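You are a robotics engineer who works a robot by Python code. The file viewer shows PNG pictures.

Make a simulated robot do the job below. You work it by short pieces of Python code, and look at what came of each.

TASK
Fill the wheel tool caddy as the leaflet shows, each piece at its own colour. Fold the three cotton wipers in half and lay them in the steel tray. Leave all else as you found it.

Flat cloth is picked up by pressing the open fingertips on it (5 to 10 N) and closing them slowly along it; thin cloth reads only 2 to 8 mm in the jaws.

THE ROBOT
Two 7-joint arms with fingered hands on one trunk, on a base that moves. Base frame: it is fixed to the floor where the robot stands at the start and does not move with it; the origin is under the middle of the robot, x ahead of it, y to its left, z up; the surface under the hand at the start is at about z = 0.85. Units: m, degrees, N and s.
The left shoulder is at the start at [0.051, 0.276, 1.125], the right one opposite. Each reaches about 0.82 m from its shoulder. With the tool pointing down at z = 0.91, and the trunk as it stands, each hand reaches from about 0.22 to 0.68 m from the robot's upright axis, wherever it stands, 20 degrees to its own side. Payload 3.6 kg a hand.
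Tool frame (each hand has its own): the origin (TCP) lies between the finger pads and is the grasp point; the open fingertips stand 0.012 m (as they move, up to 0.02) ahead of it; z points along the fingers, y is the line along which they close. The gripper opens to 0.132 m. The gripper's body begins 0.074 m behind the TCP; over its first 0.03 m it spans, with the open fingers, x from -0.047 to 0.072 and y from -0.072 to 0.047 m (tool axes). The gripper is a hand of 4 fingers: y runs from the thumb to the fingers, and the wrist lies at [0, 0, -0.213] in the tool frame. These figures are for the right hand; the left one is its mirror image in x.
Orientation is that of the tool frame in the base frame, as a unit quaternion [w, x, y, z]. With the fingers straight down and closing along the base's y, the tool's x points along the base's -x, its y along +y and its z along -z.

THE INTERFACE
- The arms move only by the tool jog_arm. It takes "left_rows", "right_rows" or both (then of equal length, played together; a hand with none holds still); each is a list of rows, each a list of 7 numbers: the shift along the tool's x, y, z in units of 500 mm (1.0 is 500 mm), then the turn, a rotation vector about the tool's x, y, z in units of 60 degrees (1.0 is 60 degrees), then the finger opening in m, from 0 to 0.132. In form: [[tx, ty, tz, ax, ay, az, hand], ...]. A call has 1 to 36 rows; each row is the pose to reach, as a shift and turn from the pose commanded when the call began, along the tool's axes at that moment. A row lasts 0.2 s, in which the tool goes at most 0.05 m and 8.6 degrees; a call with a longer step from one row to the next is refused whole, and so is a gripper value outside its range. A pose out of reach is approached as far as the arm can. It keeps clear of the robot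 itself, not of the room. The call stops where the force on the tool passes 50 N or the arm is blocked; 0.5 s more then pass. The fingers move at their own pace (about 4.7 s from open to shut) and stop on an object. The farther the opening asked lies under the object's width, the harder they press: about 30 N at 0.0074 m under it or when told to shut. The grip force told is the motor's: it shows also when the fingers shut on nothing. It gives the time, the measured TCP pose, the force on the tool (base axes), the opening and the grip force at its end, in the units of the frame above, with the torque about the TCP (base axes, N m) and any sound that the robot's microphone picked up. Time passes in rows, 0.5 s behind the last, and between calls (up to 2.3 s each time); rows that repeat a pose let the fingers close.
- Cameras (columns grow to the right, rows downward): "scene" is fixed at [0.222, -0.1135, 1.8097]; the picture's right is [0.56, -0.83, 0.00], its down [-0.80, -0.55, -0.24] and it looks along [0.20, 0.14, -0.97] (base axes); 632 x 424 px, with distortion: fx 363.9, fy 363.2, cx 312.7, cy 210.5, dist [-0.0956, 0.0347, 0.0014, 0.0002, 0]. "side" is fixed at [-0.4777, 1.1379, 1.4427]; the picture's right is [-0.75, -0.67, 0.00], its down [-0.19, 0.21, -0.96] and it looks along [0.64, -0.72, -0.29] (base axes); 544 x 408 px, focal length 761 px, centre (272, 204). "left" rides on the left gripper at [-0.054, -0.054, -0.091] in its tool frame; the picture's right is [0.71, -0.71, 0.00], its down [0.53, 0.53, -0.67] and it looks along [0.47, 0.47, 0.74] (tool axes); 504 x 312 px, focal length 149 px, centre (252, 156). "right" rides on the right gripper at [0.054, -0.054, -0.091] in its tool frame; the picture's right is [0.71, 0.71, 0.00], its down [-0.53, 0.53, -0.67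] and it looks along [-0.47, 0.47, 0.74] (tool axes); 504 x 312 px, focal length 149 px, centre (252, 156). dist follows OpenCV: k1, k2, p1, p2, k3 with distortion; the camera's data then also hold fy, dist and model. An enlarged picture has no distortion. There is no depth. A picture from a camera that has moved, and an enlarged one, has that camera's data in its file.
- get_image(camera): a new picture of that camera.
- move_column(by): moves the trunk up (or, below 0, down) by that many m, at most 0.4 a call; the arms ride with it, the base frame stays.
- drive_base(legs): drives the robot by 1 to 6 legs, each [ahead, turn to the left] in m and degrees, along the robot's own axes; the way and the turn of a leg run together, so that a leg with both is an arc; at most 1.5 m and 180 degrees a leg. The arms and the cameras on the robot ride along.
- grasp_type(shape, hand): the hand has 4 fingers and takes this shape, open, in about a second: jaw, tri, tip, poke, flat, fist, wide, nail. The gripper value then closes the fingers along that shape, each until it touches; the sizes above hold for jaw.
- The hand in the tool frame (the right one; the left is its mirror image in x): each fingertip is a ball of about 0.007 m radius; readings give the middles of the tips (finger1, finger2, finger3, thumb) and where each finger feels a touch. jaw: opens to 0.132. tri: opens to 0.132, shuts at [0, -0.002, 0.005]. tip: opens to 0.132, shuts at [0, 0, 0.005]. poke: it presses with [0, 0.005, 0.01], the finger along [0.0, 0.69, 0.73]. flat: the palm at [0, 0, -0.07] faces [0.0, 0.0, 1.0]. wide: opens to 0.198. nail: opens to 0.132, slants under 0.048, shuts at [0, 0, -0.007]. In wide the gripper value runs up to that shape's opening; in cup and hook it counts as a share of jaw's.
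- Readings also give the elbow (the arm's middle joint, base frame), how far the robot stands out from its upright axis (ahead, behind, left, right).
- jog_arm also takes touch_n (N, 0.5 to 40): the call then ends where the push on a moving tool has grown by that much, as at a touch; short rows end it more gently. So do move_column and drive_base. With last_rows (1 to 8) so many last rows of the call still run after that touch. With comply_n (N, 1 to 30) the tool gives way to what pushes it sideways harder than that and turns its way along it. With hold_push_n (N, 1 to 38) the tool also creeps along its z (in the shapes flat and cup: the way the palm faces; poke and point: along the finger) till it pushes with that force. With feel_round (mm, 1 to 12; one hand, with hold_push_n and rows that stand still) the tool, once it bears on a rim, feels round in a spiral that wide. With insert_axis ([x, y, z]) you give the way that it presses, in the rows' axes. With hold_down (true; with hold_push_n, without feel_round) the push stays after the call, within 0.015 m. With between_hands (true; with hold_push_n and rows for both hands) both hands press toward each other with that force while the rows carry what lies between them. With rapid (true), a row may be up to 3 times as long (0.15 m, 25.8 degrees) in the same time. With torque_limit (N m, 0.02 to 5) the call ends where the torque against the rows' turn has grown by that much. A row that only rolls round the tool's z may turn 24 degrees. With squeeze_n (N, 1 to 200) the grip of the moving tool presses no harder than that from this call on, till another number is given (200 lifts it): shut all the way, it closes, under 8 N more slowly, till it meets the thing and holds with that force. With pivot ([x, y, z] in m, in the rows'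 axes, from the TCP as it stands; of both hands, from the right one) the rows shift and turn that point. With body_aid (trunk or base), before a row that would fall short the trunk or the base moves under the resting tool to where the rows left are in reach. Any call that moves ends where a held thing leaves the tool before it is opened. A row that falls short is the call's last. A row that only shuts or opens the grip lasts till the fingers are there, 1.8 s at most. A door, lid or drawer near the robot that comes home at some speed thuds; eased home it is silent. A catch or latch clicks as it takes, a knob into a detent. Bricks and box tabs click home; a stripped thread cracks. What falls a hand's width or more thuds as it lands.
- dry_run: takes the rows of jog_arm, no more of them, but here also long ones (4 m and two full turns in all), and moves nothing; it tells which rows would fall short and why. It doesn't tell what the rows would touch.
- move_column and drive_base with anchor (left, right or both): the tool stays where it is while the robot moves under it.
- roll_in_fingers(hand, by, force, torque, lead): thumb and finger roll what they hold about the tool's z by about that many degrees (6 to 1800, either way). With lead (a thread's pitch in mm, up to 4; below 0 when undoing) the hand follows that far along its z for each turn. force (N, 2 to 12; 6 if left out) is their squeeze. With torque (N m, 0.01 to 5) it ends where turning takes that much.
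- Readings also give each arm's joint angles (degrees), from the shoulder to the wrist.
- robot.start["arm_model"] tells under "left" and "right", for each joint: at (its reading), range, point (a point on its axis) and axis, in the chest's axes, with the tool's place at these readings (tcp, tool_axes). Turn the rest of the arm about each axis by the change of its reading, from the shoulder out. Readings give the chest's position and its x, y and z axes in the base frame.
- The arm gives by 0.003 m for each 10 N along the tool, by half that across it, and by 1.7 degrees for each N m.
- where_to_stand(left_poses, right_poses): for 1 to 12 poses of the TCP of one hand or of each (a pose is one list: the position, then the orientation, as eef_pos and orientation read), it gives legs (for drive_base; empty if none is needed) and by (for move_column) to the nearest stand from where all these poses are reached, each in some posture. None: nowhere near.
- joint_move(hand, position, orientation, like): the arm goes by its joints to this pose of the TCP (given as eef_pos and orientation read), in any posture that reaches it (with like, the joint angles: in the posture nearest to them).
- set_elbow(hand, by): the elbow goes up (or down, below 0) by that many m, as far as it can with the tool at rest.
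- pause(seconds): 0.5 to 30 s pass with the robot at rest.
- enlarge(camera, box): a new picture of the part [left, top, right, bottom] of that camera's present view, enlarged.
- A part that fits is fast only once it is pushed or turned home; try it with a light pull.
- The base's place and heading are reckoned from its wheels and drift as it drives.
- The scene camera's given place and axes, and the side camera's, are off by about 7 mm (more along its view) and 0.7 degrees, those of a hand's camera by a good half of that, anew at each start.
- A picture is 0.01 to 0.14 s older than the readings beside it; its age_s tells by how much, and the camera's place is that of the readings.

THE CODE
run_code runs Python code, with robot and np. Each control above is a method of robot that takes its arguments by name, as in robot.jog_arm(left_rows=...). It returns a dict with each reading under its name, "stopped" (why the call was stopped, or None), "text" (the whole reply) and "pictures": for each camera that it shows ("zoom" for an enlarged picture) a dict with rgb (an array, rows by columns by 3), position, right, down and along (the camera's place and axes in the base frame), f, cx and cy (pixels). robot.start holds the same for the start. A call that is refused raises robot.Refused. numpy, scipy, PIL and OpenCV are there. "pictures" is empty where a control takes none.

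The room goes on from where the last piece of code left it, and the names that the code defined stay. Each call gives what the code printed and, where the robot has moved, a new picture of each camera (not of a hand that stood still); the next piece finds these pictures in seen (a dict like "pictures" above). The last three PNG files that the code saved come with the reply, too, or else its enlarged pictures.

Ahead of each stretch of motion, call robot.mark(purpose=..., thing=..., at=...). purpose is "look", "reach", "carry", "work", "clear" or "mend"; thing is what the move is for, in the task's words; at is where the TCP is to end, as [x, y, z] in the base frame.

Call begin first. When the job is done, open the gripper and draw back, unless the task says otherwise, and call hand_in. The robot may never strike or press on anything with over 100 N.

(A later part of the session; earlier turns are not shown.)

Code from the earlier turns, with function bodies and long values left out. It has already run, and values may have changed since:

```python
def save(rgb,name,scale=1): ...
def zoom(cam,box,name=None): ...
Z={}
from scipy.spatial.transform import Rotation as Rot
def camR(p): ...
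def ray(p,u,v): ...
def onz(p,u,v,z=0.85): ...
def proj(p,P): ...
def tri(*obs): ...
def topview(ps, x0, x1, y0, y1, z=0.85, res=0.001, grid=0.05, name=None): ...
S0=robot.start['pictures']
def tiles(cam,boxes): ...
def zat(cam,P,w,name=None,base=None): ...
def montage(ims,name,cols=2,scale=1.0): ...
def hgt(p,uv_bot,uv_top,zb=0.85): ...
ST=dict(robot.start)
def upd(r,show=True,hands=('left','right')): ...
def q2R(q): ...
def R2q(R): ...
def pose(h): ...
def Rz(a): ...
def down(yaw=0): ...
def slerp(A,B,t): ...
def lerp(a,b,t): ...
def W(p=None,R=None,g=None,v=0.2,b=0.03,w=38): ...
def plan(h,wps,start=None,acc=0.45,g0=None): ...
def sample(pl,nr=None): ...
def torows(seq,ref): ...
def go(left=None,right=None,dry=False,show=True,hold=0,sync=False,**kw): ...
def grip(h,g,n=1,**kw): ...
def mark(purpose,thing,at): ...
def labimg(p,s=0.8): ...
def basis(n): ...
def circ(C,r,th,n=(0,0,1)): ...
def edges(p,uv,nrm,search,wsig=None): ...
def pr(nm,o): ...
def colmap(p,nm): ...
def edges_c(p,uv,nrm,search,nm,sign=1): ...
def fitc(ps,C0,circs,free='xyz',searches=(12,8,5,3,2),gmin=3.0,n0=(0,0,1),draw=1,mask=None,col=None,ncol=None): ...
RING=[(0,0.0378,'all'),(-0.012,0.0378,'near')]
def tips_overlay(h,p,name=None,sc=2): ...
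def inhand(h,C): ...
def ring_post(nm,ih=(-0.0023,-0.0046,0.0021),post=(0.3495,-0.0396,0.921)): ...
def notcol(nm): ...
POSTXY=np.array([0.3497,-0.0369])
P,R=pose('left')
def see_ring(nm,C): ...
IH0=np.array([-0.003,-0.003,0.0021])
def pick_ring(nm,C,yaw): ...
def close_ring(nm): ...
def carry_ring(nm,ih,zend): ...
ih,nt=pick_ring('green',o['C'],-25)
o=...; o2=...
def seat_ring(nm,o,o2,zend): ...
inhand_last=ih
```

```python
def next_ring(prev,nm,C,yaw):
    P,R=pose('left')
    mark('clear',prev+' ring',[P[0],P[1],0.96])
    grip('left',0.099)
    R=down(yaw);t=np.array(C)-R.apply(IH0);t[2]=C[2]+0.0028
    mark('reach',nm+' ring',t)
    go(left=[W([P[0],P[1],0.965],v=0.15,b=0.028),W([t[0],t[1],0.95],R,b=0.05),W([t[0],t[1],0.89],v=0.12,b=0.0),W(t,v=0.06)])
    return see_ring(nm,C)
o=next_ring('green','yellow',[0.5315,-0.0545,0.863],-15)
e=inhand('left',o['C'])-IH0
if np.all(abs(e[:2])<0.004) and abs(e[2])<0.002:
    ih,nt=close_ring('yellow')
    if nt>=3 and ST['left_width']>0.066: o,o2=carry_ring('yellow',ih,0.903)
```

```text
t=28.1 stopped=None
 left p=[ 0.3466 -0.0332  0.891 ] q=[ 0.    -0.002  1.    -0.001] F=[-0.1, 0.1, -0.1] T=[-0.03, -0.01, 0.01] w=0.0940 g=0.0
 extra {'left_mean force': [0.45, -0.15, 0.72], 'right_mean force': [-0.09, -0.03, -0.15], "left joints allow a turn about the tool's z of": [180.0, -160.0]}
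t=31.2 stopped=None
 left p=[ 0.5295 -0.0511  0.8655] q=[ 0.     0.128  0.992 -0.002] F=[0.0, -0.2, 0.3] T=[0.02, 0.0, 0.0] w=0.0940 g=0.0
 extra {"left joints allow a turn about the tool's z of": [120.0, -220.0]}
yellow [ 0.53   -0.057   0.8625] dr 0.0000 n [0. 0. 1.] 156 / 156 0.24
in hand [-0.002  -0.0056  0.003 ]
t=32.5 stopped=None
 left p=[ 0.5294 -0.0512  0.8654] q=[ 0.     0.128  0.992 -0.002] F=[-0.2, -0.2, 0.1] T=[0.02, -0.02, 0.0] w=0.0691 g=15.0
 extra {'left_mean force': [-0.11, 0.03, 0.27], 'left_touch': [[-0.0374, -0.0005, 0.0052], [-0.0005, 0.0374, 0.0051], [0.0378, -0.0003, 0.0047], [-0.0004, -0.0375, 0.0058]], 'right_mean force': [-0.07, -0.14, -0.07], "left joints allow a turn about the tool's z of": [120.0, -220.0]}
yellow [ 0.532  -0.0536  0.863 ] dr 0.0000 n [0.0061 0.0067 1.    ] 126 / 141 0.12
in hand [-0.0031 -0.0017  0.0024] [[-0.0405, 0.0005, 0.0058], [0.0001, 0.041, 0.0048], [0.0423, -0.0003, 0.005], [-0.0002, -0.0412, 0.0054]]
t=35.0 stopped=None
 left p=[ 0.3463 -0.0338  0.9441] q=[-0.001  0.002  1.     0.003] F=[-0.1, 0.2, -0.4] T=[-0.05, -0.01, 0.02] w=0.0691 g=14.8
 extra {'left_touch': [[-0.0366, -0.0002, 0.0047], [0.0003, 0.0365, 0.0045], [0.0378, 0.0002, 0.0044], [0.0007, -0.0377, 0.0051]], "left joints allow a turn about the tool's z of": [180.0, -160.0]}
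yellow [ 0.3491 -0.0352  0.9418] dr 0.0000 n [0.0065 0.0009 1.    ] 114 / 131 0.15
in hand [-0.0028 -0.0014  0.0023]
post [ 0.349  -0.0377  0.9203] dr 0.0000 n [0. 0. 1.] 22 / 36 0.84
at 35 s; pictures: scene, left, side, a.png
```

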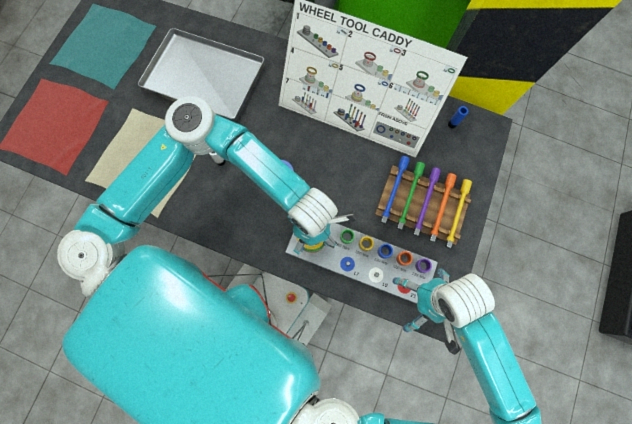

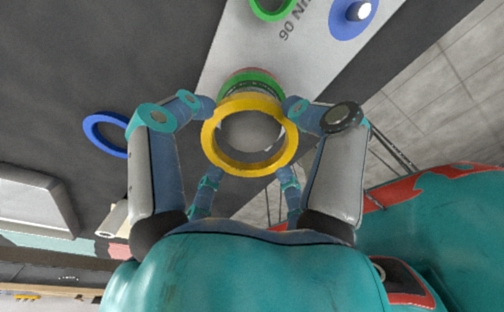

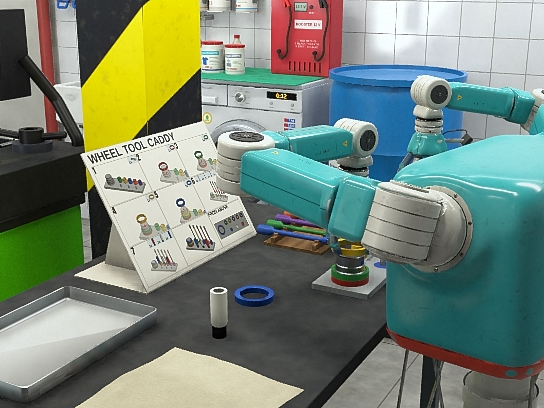

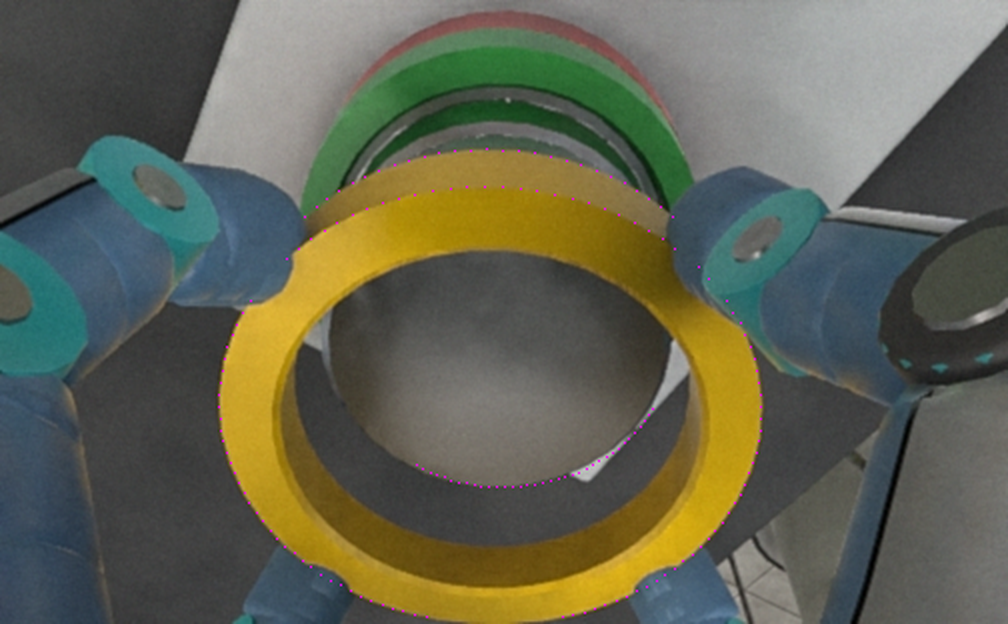

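```python
inhand_last=ih
POSTXY=np.array([0.3497,-0.0371])
r=seat_ring('yellow',o,dict(C=np.array([*POSTXY,0.92])),0.903)
```

```text
t=37.6 stopped=stopped in row 10 (left hand): the force on the tool changed by as much as was asked; the commanded pose now lies on the row's line, as far along as the tool got
 left p=[ 0.3472 -0.0368  0.9033] q=[ 0.001  0.002  1.    -0.001] F=[1.1, 1.1, 1.9] T=[-0.05, -0.03, -0.01] w=0.0691 g=15.5
 extra {'left_touch': [[-0.0372, 0.0001, 0.0048], [0.001, 0.0377, 0.005], [0.0383, -0.0005, 0.0046], [0.0002, -0.0369, 0.0058]], "left joints allow a turn about the tool's z of": [180.0, -160.0], 'stopped in row 10 (left hand)': "the force on the tool changed by as much as was asked; the commanded pose now lies on the row's line, as far along as the tool got"}
yellow [ 0.3512 -0.0395  0.9003] dr 0.0000 n [ 0.2221 -0.2225  0.9493] 59 / 75 0.38
in hand [-0.004  -0.0027  0.003 ]
at 38 s; pictures: scene, left, side, a.png, b.png
```

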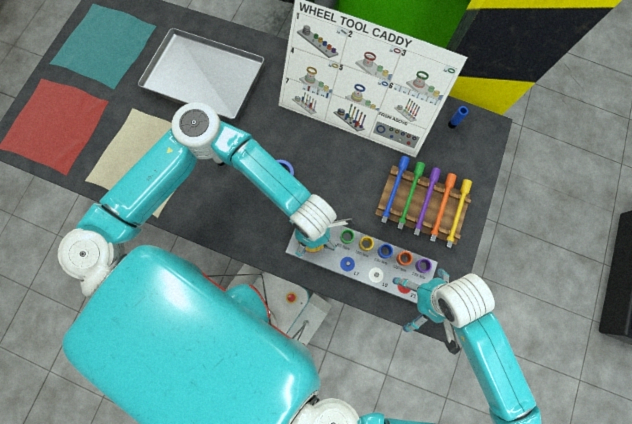

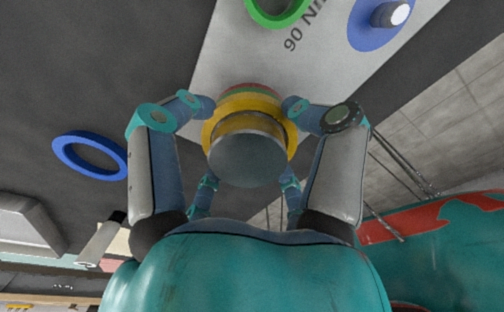

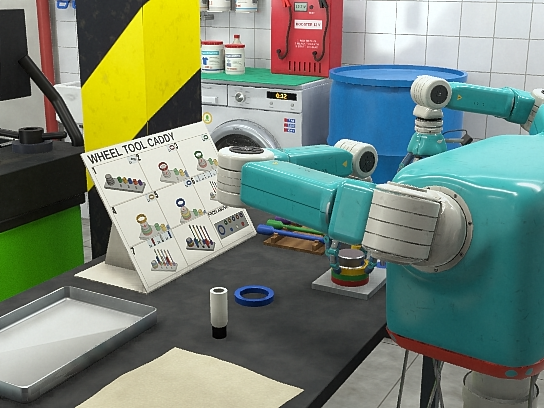

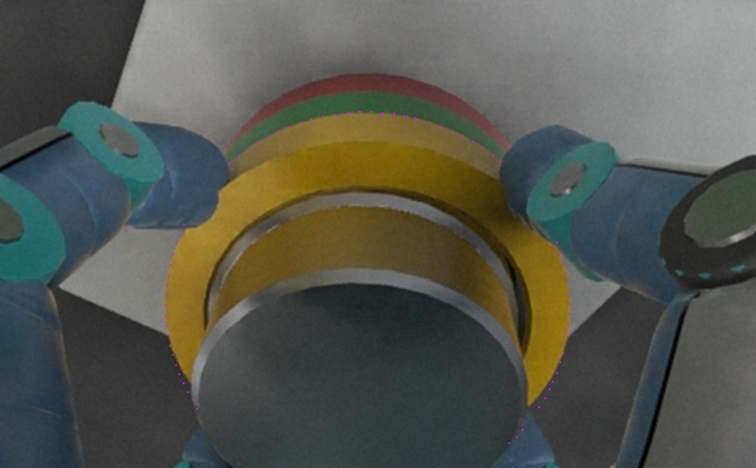

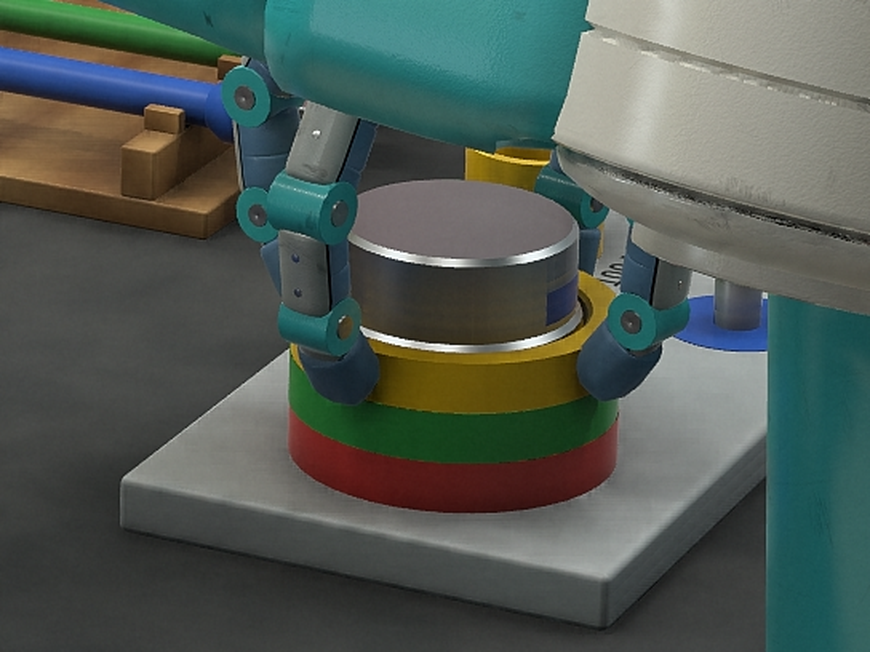

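```python
o=next_ring('yellow','blue',[0.4495,0.1365,0.8632],0)
e=inhand('left',o['C'])-IH0
if np.all(abs(e[:2])<0.004) and abs(e[2])<0.002:
    ih,nt=close_ring('blue')
    if nt>=3 and ST['left_width']>0.066: o,o2=carry_ring('blue',ih,0.915)
```

```text
t=39.2 stopped=None
 left p=[ 0.3468 -0.0367  0.9029] q=[ 0.     0.002  1.    -0.001] F=[0.0, -0.1, -0.2] T=[0.0, 0.02, 0.0] w=0.0959 g=0.1
 extra {'left_mean force': [0.36, 0.11, 0.74], 'right_mean force': [0.1, -0.03, -0.12], "left joints allow a turn about the tool's z of": [180.0, -160.0]}
t=42.3 stopped=None
 left p=[0.4475 0.1395 0.8658] q=[ 0.001  0.002  1.    -0.001] F=[0.0, 0.0, 0.0] T=[0.0, 0.02, 0.01] w=0.0961 g=0.1
 extra {"left joints allow a turn about the tool's z of": [150.0, -190.0]}
blue [0.4511 0.1374 0.8634] dr 0.0000 n [0. 0. 1.] 156 / 156 0.20
in hand [-0.0036 -0.0021  0.0024]
t=43.6 stopped=stopped in row 1 (left hand): the held thing left the tool; the commanded pose is now the measured one
 left p=[0.4474 0.1397 0.866 ] q=[ 0.001  0.002  1.    -0.001] F=[0.0, 0.2, -0.2] T=[-0.04, 0.03, 0.01] w=0.0702 g=14.8
 extra {'left_mean force': [0.08, 0.08, -0.08], 'left_touch': [[-0.0378, 0.0006, 0.0051], [-0.0003, 0.0361, 0.0053], [0.037, -0.0007, 0.0053], [-0.0002, -0.0394, 0.0049]], 'right_mean force': [-0.01, 0.02, -0.08], "left joints allow a turn about the tool's z of": [150.0, -190.0], 'stopped in row 1 (left hand)': 'the held thing left the tool; the commanded pose is now the measured one'}
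blue [0.4509 0.1369 0.8642] dr 0.0000 n [ 0.0003 -0.0033  1.    ] 129 / 141 0.13
in hand [-0.0035 -0.0028  0.0018] [[-0.0425, 0.0003, 0.0055], [-0.0005, 0.0394, 0.0047], [0.0414, -0.0001, 0.0046], [-0.0001, -0.0427, 0.0055]]
t=46.0 stopped=None
 left p=[ 0.3458 -0.0348  0.9439] q=[0.    0.002 1.    0.   ] F=[0.1, 0.1, 0.0] T=[-0.02, 0.03, -0.01] w=0.0700 g=15.0
 extra {'left_touch': [[-0.0384, 0.0002, 0.005], [0.0002, 0.036, 0.0044], [0.037, 0.0004, 0.0044], [0.0003, -0.0385, 0.0049]], "left joints allow a turn about the tool's z of": [180.0, -160.0]}
blue [ 0.3499 -0.0377  0.9422] dr 0.0000 n [ 0.0005 -0.0033  1.    ] 120 / 134 0.16
in hand [-0.0041 -0.0029  0.0017]
post [ 0.3498 -0.0374  0.9203] dr 0.0000 n [0. 0. 1.] 23 / 24 0.16
at 46 s; pictures: scene, left, side, a.png
```

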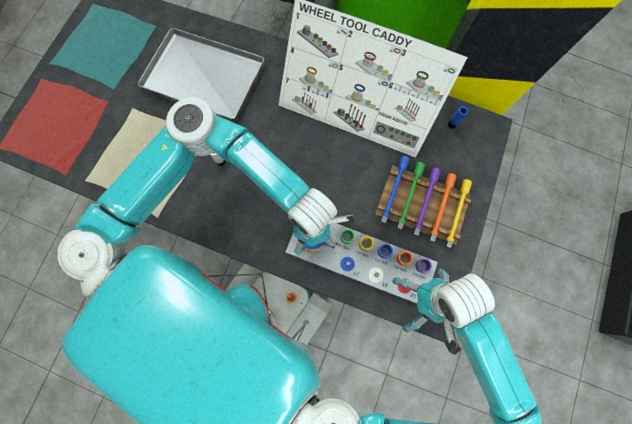

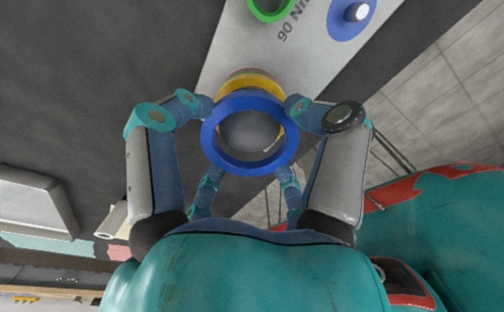

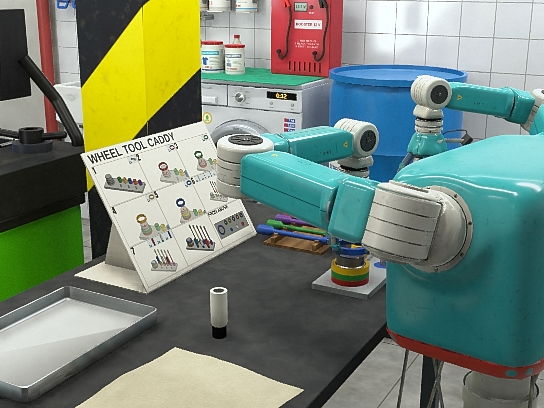

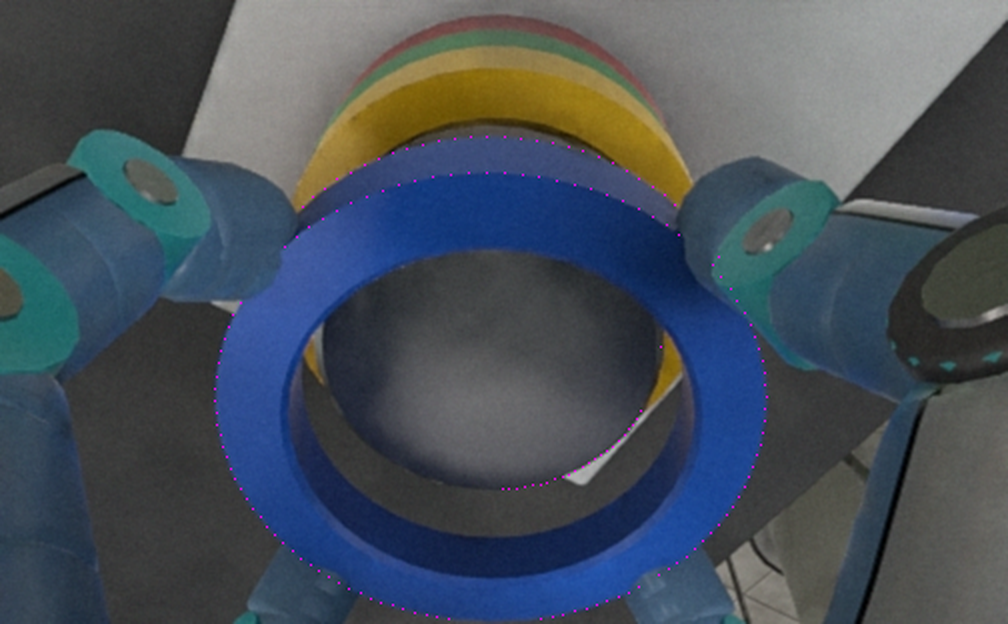

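```python
inhand_last=ih
r=seat_ring('blue',o,dict(C=np.array([0.3499,-0.0373,0.92])),0.915)
```

```text
t=48.1 stopped=stopped in row 7 (left hand): the force on the tool changed by as much as was asked; the commanded pose now lies on the row's line, as far along as the tool got
 left p=[ 0.346  -0.0341  0.9147] q=[ 0.001 -0.004  1.    -0.003] F=[1.7, -0.1, 2.4] T=[-0.12, -0.02, 0.02] w=0.0700 g=14.7
 extra {'left_touch': [[-0.0383, 0.0001, 0.0052], [0.0001, 0.0357, 0.0042], [0.0369, -0.0001, 0.0051], [-0.0002, -0.0386, 0.0052]], "left joints allow a turn about the tool's z of": [180.0, -160.0], 'stopped in row 7 (left hand)': "the force on the tool changed by as much as was asked; the commanded pose now lies on the row's line, as far along as the tool got"}
blue [ 0.3499 -0.0369  0.913 ] dr 0.0000 n [0.0001 0.0092 1.    ] 123 / 134 0.20
in hand [-0.0038 -0.0029  0.0017]
at 48 s; pictures: scene, left, side, a.png, b.png
```

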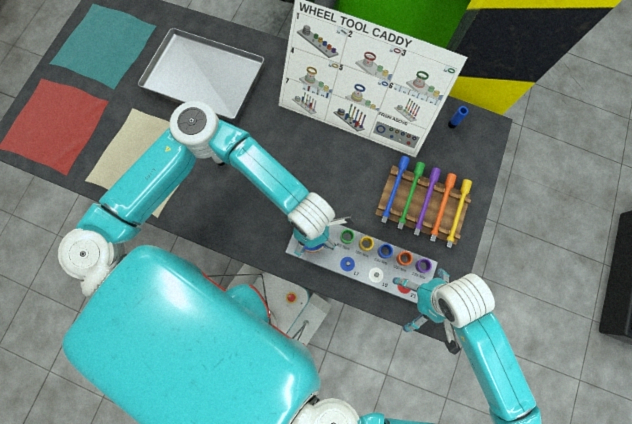

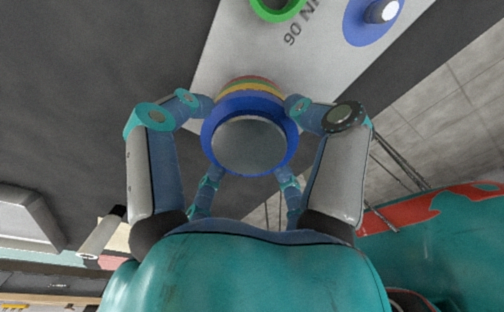

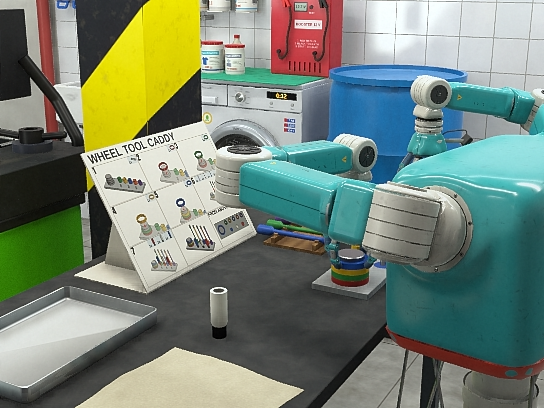

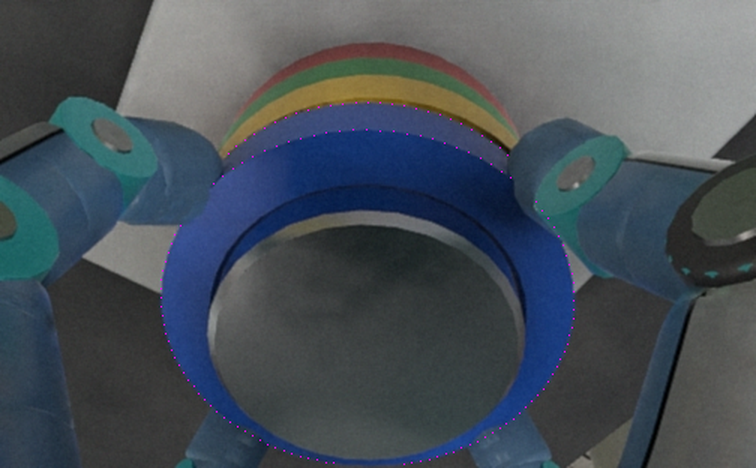

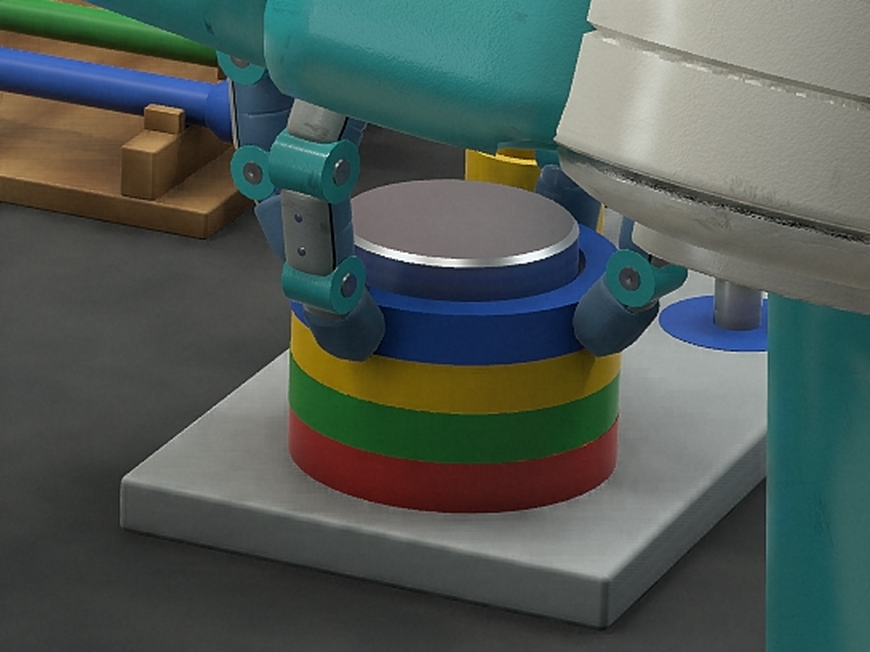

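```python
AM=robot.start['arm_model']
def chest(): return np.array(ST['chest position'],float),np.array(ST['chest axes'],float).T
def fk(h,q,ch=None):
    m=AM[h];R=np.eye(3);t=np.zeros(3);pts=[];axs=[]
    for i in range(7):
        a=np.array(m['axis'][i]);a/=np.linalg.norm(a);p=np.array(m['point'][i])
        pts.append(R@p+t);axs.append(R@a)
        Ri=Rot.from_rotvec(a*np.radians(q[i]-m['at'][i])).as_matrix()
        t=t+R@(p-Ri@p);R=R@Ri
    c,A=ch if ch is not None else chest()
    TA=np.array(m['tool_axes']).T
    return c+A@(R@np.array(m['tcp'])+t),Rot.from_matrix(A@R@TA),np.array([c+A@p for p in pts]),np.array([A@a for a in axs])
for h in('left','right'):
    P,R,pts,_=fk(h,ST[h+'_joint angles']);print(h,P,ST[h+'_eef_pos'],R2q(R),pts[3],ST[h+'_elbow'])
def ik(h,P,R,q0,ch=None,it=40,elbow=None):
    q=np.array(q0,float);rg=np.array(AM[h]['range'])
    for _ in range(it):
        p,r,pts,ax=fk(h,q,ch);e=np.concatenate([P-p,0.25*(R*r.inv()).as_rotvec()])
        J=np.vstack([np.cross(ax,p-pts).T,0.25*ax.T])
        if np.linalg.norm(e)<2e-4: break
        dq=J.T@np.linalg.solve(J@J.T+1e-4*np.eye(6),e);dq*=min(1,0.3/abs(dq).max())
        q=np.clip(q+np.degrees(dq),rg[:,0],rg[:,1])
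    return q,np.linalg.norm(e),pts
# sticks from the scene camera
p=Z['sticks'];k=1/1.6
STK={}
for nm,a,b in [('blue',(234,473),(366,75)),('green',(331,512),(463,110)),('purple',(431,549),(557,144)),('orange',(531,587),(652,178)),('yellow',(632,625),(749,213))]:
    A=onz(p,a[0]*k,a[1]*k,0.877);B=onz(p,b[0]*k,b[1]*k,0.88);STK[nm]=(A,B);print(nm,A,B,np.linalg.norm(A-B))
pz=zoom('right',[150,30,240,100])
C=onz(Z['r1'],192*k,138*k,0.935);print(C)
o=fitc(pz,C,[(0,0.0155,'all')],'xyr',searches=(15,8,4,3,2));pr('red socket',o)
CUPR={}
pc=zoom('right',[195,120,315,195])
for nm,C in dict(purple=[0.4531,-0.3135,0.892],orange=[0.441,-0.2648,0.892],blue=[0.4299,-0.2161,0.892],yellow=[0.4188,-0.166,0.892]).items():
    o=fitc(pc,C,[(0,0.0175,'all'),(-0.03,0.0175,'near')],'xyz',searches=(8,5,4,3,2));pr(nm,o);CUPR[nm]=o['C']
montage([pz['_ov'],pc['_ov']],'a.png',2,1.7)
```

```text
left [ 0.3455 -0.0344  0.9165] [0.346, -0.0341, 0.9147] [np.float64(0.001023242805358922), np.float64(-0.004475903577939168), np.float64(0.9999802421776901), np.float64(-0.0042935434748578435)] [0.3633 0.2563 1.1333] [0.363, 0.256, 1.133]
right [ 0.3591 -0.328   1.0012] [0.3601, -0.328, 0.9998] [np.float64(2.8403578135697253e-05), np.float64(0.0028263254695777627), np.float64(0.9999919537526865), np.float64(-0.002846666025695658)] [ 0.1906 -0.5553  1.157 ] [0.1912, -0.5549, 1.157]
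blue [ 0.4927 -0.1558  0.877 ] [ 0.6846 -0.1077  0.88  ] 0.19787730404159165
green [ 0.5017 -0.1999  0.877 ] [ 0.6949 -0.153   0.88  ] 0.19875548852852673
purple [ 0.5122 -0.2442  0.877 ] [ 0.7047 -0.1965  0.88  ] 0.19830959961532796
orange [ 0.5223 -0.2884  0.877 ] [ 0.7147 -0.2401  0.88  ] 0.19844984395072446
yellow [ 0.5324 -0.3326  0.877 ] [ 0.7247 -0.2842  0.88  ] 0.19828990232452484
[ 0.3789 -0.4073  0.935 ]
red socket [ 0.3799 -0.4065  0.935 ] dr -0.0004 n [0. 0. 1.] 90 / 98 0.12
purple [ 0.4595 -0.3112  0.8843] dr 0.0000 n [0. 0. 1.] 120 / 174 0.42
orange [ 0.448  -0.2594  0.884 ] dr 0.0000 n [0. 0. 1.] 122 / 174 0.34
blue [ 0.437  -0.2069  0.8828] dr 0.0000 n [0. 0. 1.] 124 / 176 0.39
yellow [ 0.4259 -0.1541  0.8816] dr 0.0000 n [0. 0. 1.] 104 / 159 0.42
at 48 s; pictures: a.png
```

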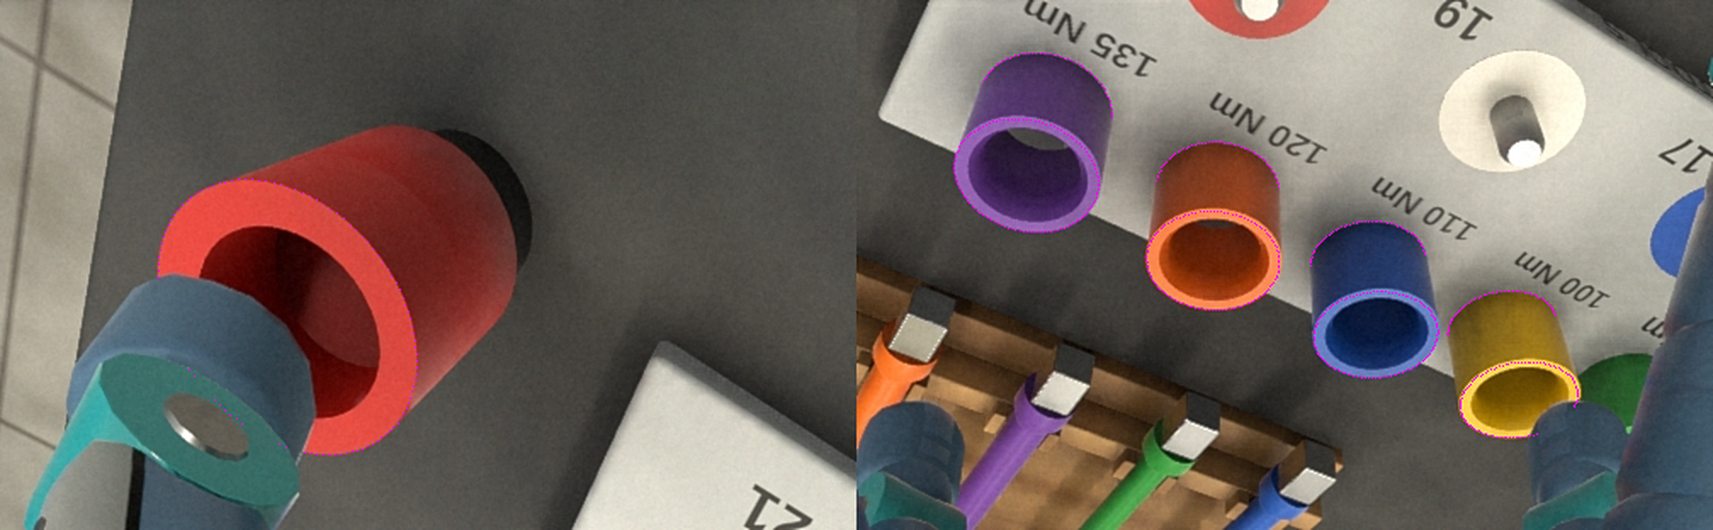

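```python
ims=[];CUPS={}
for nm,C in dict(green=[0.4053,-0.0958,0.892],yellow=[0.4169,-0.1469,0.892],blue=[0.4285,-0.1979,0.892],orange=[0.4408,-0.2488,0.892],purple=[0.4525,-0.2998,0.892]).items():
    p=zat('scene',C,90,None,S0['scene']);o=fitc(p,C,[(0,0.0175,'all')],'xyr',searches=(4,3,2));oi=fitc(p,o['C'],[(0,0.0133,'all')],'r',searches=(4,3,2));pr(nm,o);print('  inner',0.0133+oi['dr']);CUPS[nm]=o['C'];ims.append(p['_ov'][130:290,236:396])
for hh in (0.028,0.03,0.032,0.034):
    o=fitc(pc,[0.441,-0.2648,0.892],[(0,0.0173,'all'),(-hh,0.0173,'near')],'xyz',searches=(8,5,4,3,2),draw=0);pr('h %.3f'%hh,o)
montage(ims,'a.png',5,2)
def horiz(alpha,opt):
    z=np.array([np.cos(np.radians(alpha)),np.sin(np.radians(alpha)),0]);d=np.array([0,0,-1.])
    e=d if opt=='A' else -d   # tool (1,1)/sqrt2
    c=np.cross(e,z)           # tool (1,-1)/sqrt2
    x=(e+c)/np.sqrt(2);y=(e-c)/np.sqrt(2)
    return Rot.from_matrix(np.array([x,y,z]).T)
def simpath(h,wps,q0,start,ch=None,every=4,verbose=True):
    s=sample(plan(h,wps,start=start));q=np.array(q0,float)
    for i,(P,R,g) in enumerate(s):
        q,e,pts=ik(h,P,R,q,ch)
        if verbose and(i%every==every-1 or i==len(s)-1 or e>0.002): print(i,np.round(q).astype(int),'err %.4f'%e,'elb',pts[3].round(3),'wr',pts[5].round(3))
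    return q,(s[-1][0],s[-1][1])
for opt,yaw in (('A',-121.2),('B',58.8)):
    print(opt,np.linalg.det(horiz(90,opt).as_matrix()))
    q=np.array(ST['right_joint angles'])
    if opt=='A': q[6]-=360-0;AM['right']['range'][6]=[-400,172]
    q,st=simpath('right',[W([0.57,-0.2,0.96],down(yaw)),W([0.57,-0.2,0.878])],q,pose('right'),every=50)
    AM['right']['range'][6]=[-172,172]
    q,st=simpath('right',[W([0.57,-0.2,0.97]),W([0.402,-0.113,1.05],horiz(85,opt)),W([0.402,-0.113,0.99])],q,st)
```

```text
green [ 0.4055 -0.0961  0.892 ] dr 0.0001 n [0. 0. 1.] 120 / 120 0.05
  inner 0.014392679339258896
yellow [ 0.4173 -0.1471  0.892 ] dr 0.0001 n [0. 0. 1.] 120 / 120 0.04
  inner 0.012598969843940789
blue [ 0.429  -0.1981  0.892 ] dr 0.0001 n [0. 0. 1.] 119 / 120 0.05
  inner 0.014388300907446992
orange [ 0.4405 -0.249   0.892 ] dr 0.0001 n [0. 0. 1.] 119 / 120 0.07
  inner 0.012924031813790236
purple [ 0.4522 -0.2998  0.892 ] dr 0.0001 n [0. 0. 1.] 120 / 120 0.06
  inner 0.014371329627960071
h 0.028 [ 0.4436 -0.2629  0.8897] dr 0.0000 n [0. 0. 1.] 174 / 174 0.19
h 0.030 [ 0.4469 -0.2603  0.8856] dr 0.0000 n [0. 0. 1.] 117 / 174 0.37
h 0.032 [ 0.4505 -0.2572  0.8811] dr 0.0000 n [0. 0. 1.] 100 / 174 0.66
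h 0.034 [ 0.4424 -0.2638  0.8912] dr 0.0000 n [0. 0. 1.] 121 / 139 0.16
A 0.999999999999999
19 [  78   39  -64   69  -98   92 -104] err 0.0001 elb [ 0.344 -0.381  1.085] wr [ 0.57  -0.2    1.091]
3 [  85   41  -58   66  -89  102 -101] err 0.0000 elb [ 0.347 -0.377  1.129] wr [ 0.576 -0.21   1.186]
7 [ 80  42 -50  65 -72 104 -82] err 0.0000 elb [ 0.341 -0.395  1.109] wr [ 0.585 -0.256  1.18 ]
11 [ 69  47 -41  75 -57  95 -59] err 0.0000 elb [ 0.316 -0.436  1.069] wr [ 0.56  -0.302  1.147]
15 [ 53  53 -34  93 -46  74 -39] err 0.0000 elb [ 0.266 -0.484  1.022] wr [ 0.499 -0.33   1.101]
19 [ 37  59 -28 115 -41  44 -22] err 0.0000 elb [ 0.202 -0.522  0.987] wr [ 0.407 -0.33   1.058]
22 [ 27  55 -29 116 -43  39 -27] err 0.0000 elb [ 0.171 -0.517  0.947] wr [ 0.384 -0.325  0.99 ]
B 0.9999999999999993
11 [  76   38  -61   69 -100   94   75] err 0.0001 elb [ 0.343 -0.38   1.077] wr [ 0.57  -0.2    1.091]
3 [ 84  40 -55  66 -91 104  79] err 0.0000 elb [ 0.348 -0.376  1.122] wr [ 0.576 -0.21   1.186]
7 [ 79  41 -46  65 -75 106  99] err 0.0000 elb [ 0.341 -0.392  1.101] wr [ 0.585 -0.256  1.18 ]
11 [ 67  46 -37  75 -60  98 122] err 0.0000 elb [ 0.316 -0.432  1.059] wr [ 0.56  -0.302  1.147]
15 [ 52  51 -29  93 -49  77 144] err 0.0000 elb [ 0.267 -0.477  1.008] wr [ 0.499 -0.33   1.101]
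19 [ 35  55 -24 115 -47  47 162] err 0.0000 elb [ 0.201 -0.512  0.968] wr [ 0.407 -0.33   1.058]
22 [ 25  51 -25 116 -49  42 158] err 0.0000 elb [ 0.166 -0.507  0.929] wr [ 0.383 -0.325  0.99 ]
at 48 s; pictures: a.png
```

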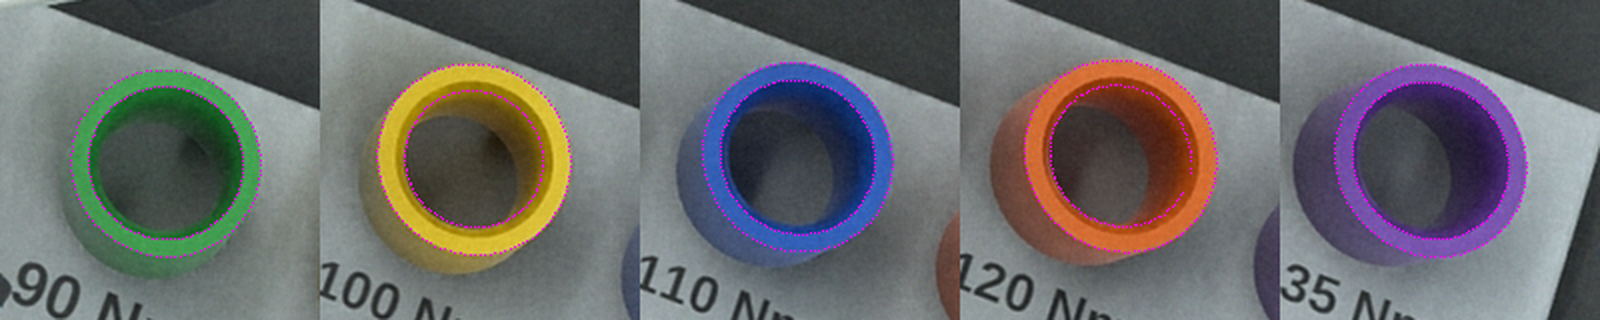

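```python
c,A=chest();ch2=(c+[0,0,0.12],A)
OFF=np.array([-0.001,-0.017,0])
def stick_grasp(nm,s=0.122):
    a,b=STK[nm];d=(b-a)*[1,1,0];d/=np.linalg.norm(d);g=b-d*s+OFF;g[2]=0.881;return g,np.degrees(np.arctan2(d[1],d[0]))+45
q=np.array(ST['right_joint angles']);st=(pose('right')[0]+[0,0,0.12],pose('right')[1])
for nm,al in (('green',90),('yellow',88),('blue',85),('orange',82),('purple',78)):
    g,yaw=stick_grasp(nm);cp=CUPS[nm]+OFF;print(nm,g,yaw)
    q,st=simpath('right',[W(g+[0,0,0.08],down(yaw)),W(g)],q,st,ch2,every=100)
    q,st=simpath('right',[W(g+[0,0,0.09]),W([*cp[:2],1.04],horiz(al,'B')),W([*cp[:2],0.985])],q,st,ch2,every=100)
ps=S0['scene']
print('black thing',onz(ps,600,332,0),onz(ps,622,212,0),'pillar foot',onz(ps,495,112,0))
print('table corners',onz(ps,512,118),onz(ps,450,340),onz(ps,285,277))
print('blue socket foot',onz(ps,453,124))
print(robot.where_to_stand(right_poses=[[0.853,-0.175,0.92]+[float(x) for x in R2q(down(0))]])['text'])
```

```text
green [ 0.5753 -0.1988  0.881 ] 58.65144583496841
11 [  69   31  -65   59 -106   82   71] err 0.0002 elb [ 0.338 -0.357  1.142] wr [ 0.575 -0.199  1.094]
21 [ 20  40 -29  97 -48  57 137] err 0.0000 elb [ 0.151 -0.465  0.998] wr [ 0.404 -0.326  0.985]
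yellow [ 0.6054 -0.331   0.881 ] 59.11641474839421
20 [  67   38  -60   45 -104   81   49] err 0.0000 elb [ 0.328 -0.392  1.148] wr [ 0.605 -0.331  1.094]
21 [ 18  44 -25  94 -43  62 134] err 0.0000 elb [ 0.141 -0.483  1.009] wr [ 0.409 -0.377  0.985]
blue [ 0.5653 -0.1543  0.881 ] 59.06038854854441
20 [  70   27  -66   60 -107   83   75] err 0.0000 elb [ 0.342 -0.333  1.139] wr [ 0.565 -0.154  1.094]
22 [ 17  48 -22  90 -39  66 131] err 0.0000 elb [ 0.131 -0.5    1.021] wr [ 0.409 -0.427  0.985]
orange [ 0.5954 -0.2868  0.881 ] 59.10574549221227
20 [  66   36  -61   52 -106   82   57] err 0.0000 elb [ 0.328 -0.387  1.143] wr [ 0.595 -0.287  1.094]
22 [ 16  51 -19  84 -35  70 129] err 0.0000 elb [ 0.126 -0.512  1.032] wr [ 0.41  -0.477  0.985]
purple [ 0.5853 -0.2429  0.881 ] 58.925402287954526
20 [  67   34  -62   57 -107   83   64] err 0.0000 elb [ 0.331 -0.374  1.139] wr [ 0.585 -0.243  1.094]
22 [ 16  53 -17  77 -32  74 126] err 0.0000 elb [ 0.123 -0.522  1.043] wr [ 0.407 -0.525  0.985]
black thing [ 0.8861 -1.3921  0.    ] [ 1.5324 -1.2454  0.    ] pillar foot [ 1.6533 -0.3876  0.    ]
table corners [ 0.994  -0.3112  0.85  ] [ 0.335  -0.4604  0.85  ] [ 0.2301 -0.0205  0.85  ]
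blue socket foot [ 0.8697 -0.1718  0.85  ]
legs: [[0.0, -45.0], [0.2121, 0.0], [0.0, 105.0]]
by: 0.0
at 48 s; pictures: scene, side
```

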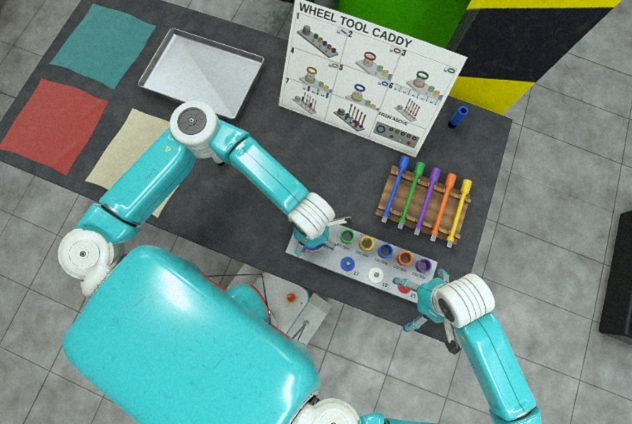

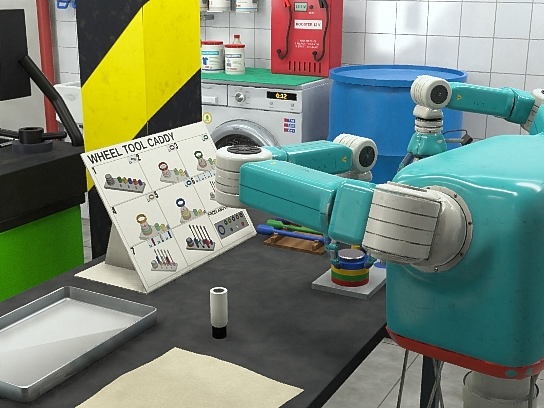

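```python
P,R=pose('left')
mark('clear','blue ring',[P[0],P[1],P[2]+0.12])
grip('left',0.099)
r=upd(robot.move_column(by=0.12));print(r['chest position'],r['chest axes'],r['right_joint angles'])
g,yaw=stick_grasp('green')
mark('reach','green torque stick',g)
r=go(left=[W([0.38,0.27,1.04],down(0),0.07)],right=[W(g+[0,0,0.12],down(yaw),0.044,b=0.07),W(g+[0,0,0.04],v=0.12)],sync=True)
print(r['right_fingertips'],r['right_joint angles'],r['right_elbow'])
pz=zoom('right',[60,20,444,258],'a.png')
```

```text
t=49.6 stopped=None
 left p=[ 0.3464 -0.0342  0.9142] q=[ 0.    -0.003  1.    -0.002] F=[0.0, 0.4, -0.1] T=[-0.06, 0.01, 0.01] w=0.0968 g=0.0
 extra {'left_mean force': [0.49, -0.19, 0.87], 'right_mean force': [-0.01, 0.0, -0.04], "left joints allow a turn about the tool's z of": [180.0, -160.0]}
t=51.6 stopped=None
 left p=[ 0.3465 -0.0347  1.0331] q=[ 0.    -0.003  1.    -0.002] F=[-0.1, 0.3, 0.4] T=[-0.05, -0.01, 0.0] w=0.0968 g=0.1
 right p=[ 0.3599 -0.3283  1.1187] q=[-0.001  0.003  1.    -0.003] F=[-0.1, 0.3, -0.1] T=[-0.06, -0.01, -0.01] w=0.1319 g=0.0
[0.0034, -0.0, 1.2248] [[0.9999, 0.0, -0.0109], [0.0, 1.0, 0.0001], [0.0109, -0.0001, 0.9999]] [62.4, 80.1, -39.7, 123.4, -77.3, 103.2, 149.5]
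t=55.2 stopped=None
 left p=[0.3798 0.2707 1.0416] q=[ 0.002 -0.003  1.    -0.001] F=[-0.1, 0.2, 0.0] T=[-0.03, 0.0, 0.0] w=0.0700 g=0.1
 right p=[ 0.5752 -0.1981  0.9249] q=[-0.001 -0.49   0.872  0.   ] F=[0.1, -0.1, 0.2] T=[0.01, 0.02, -0.01] w=0.0432 g=0.1
 extra {"left joints allow a turn about the tool's z of": [140.0, -190.0], "right joints allow a turn about the tool's z of": [100.0, -240.0]}
[[0.0299, 0.0004, 0.005], [0.0003, 0.029, 0.0049], [-0.0287, -0.0006, 0.0051], [-0.0003, -0.0284, 0.0053]] [70.6, 32.4, -64.3, 60.5, -103.6, 86.1, 71.1] [0.3349, -0.3589, 1.1659]
at 55 s; pictures: scene, right, left, side, a.png
```

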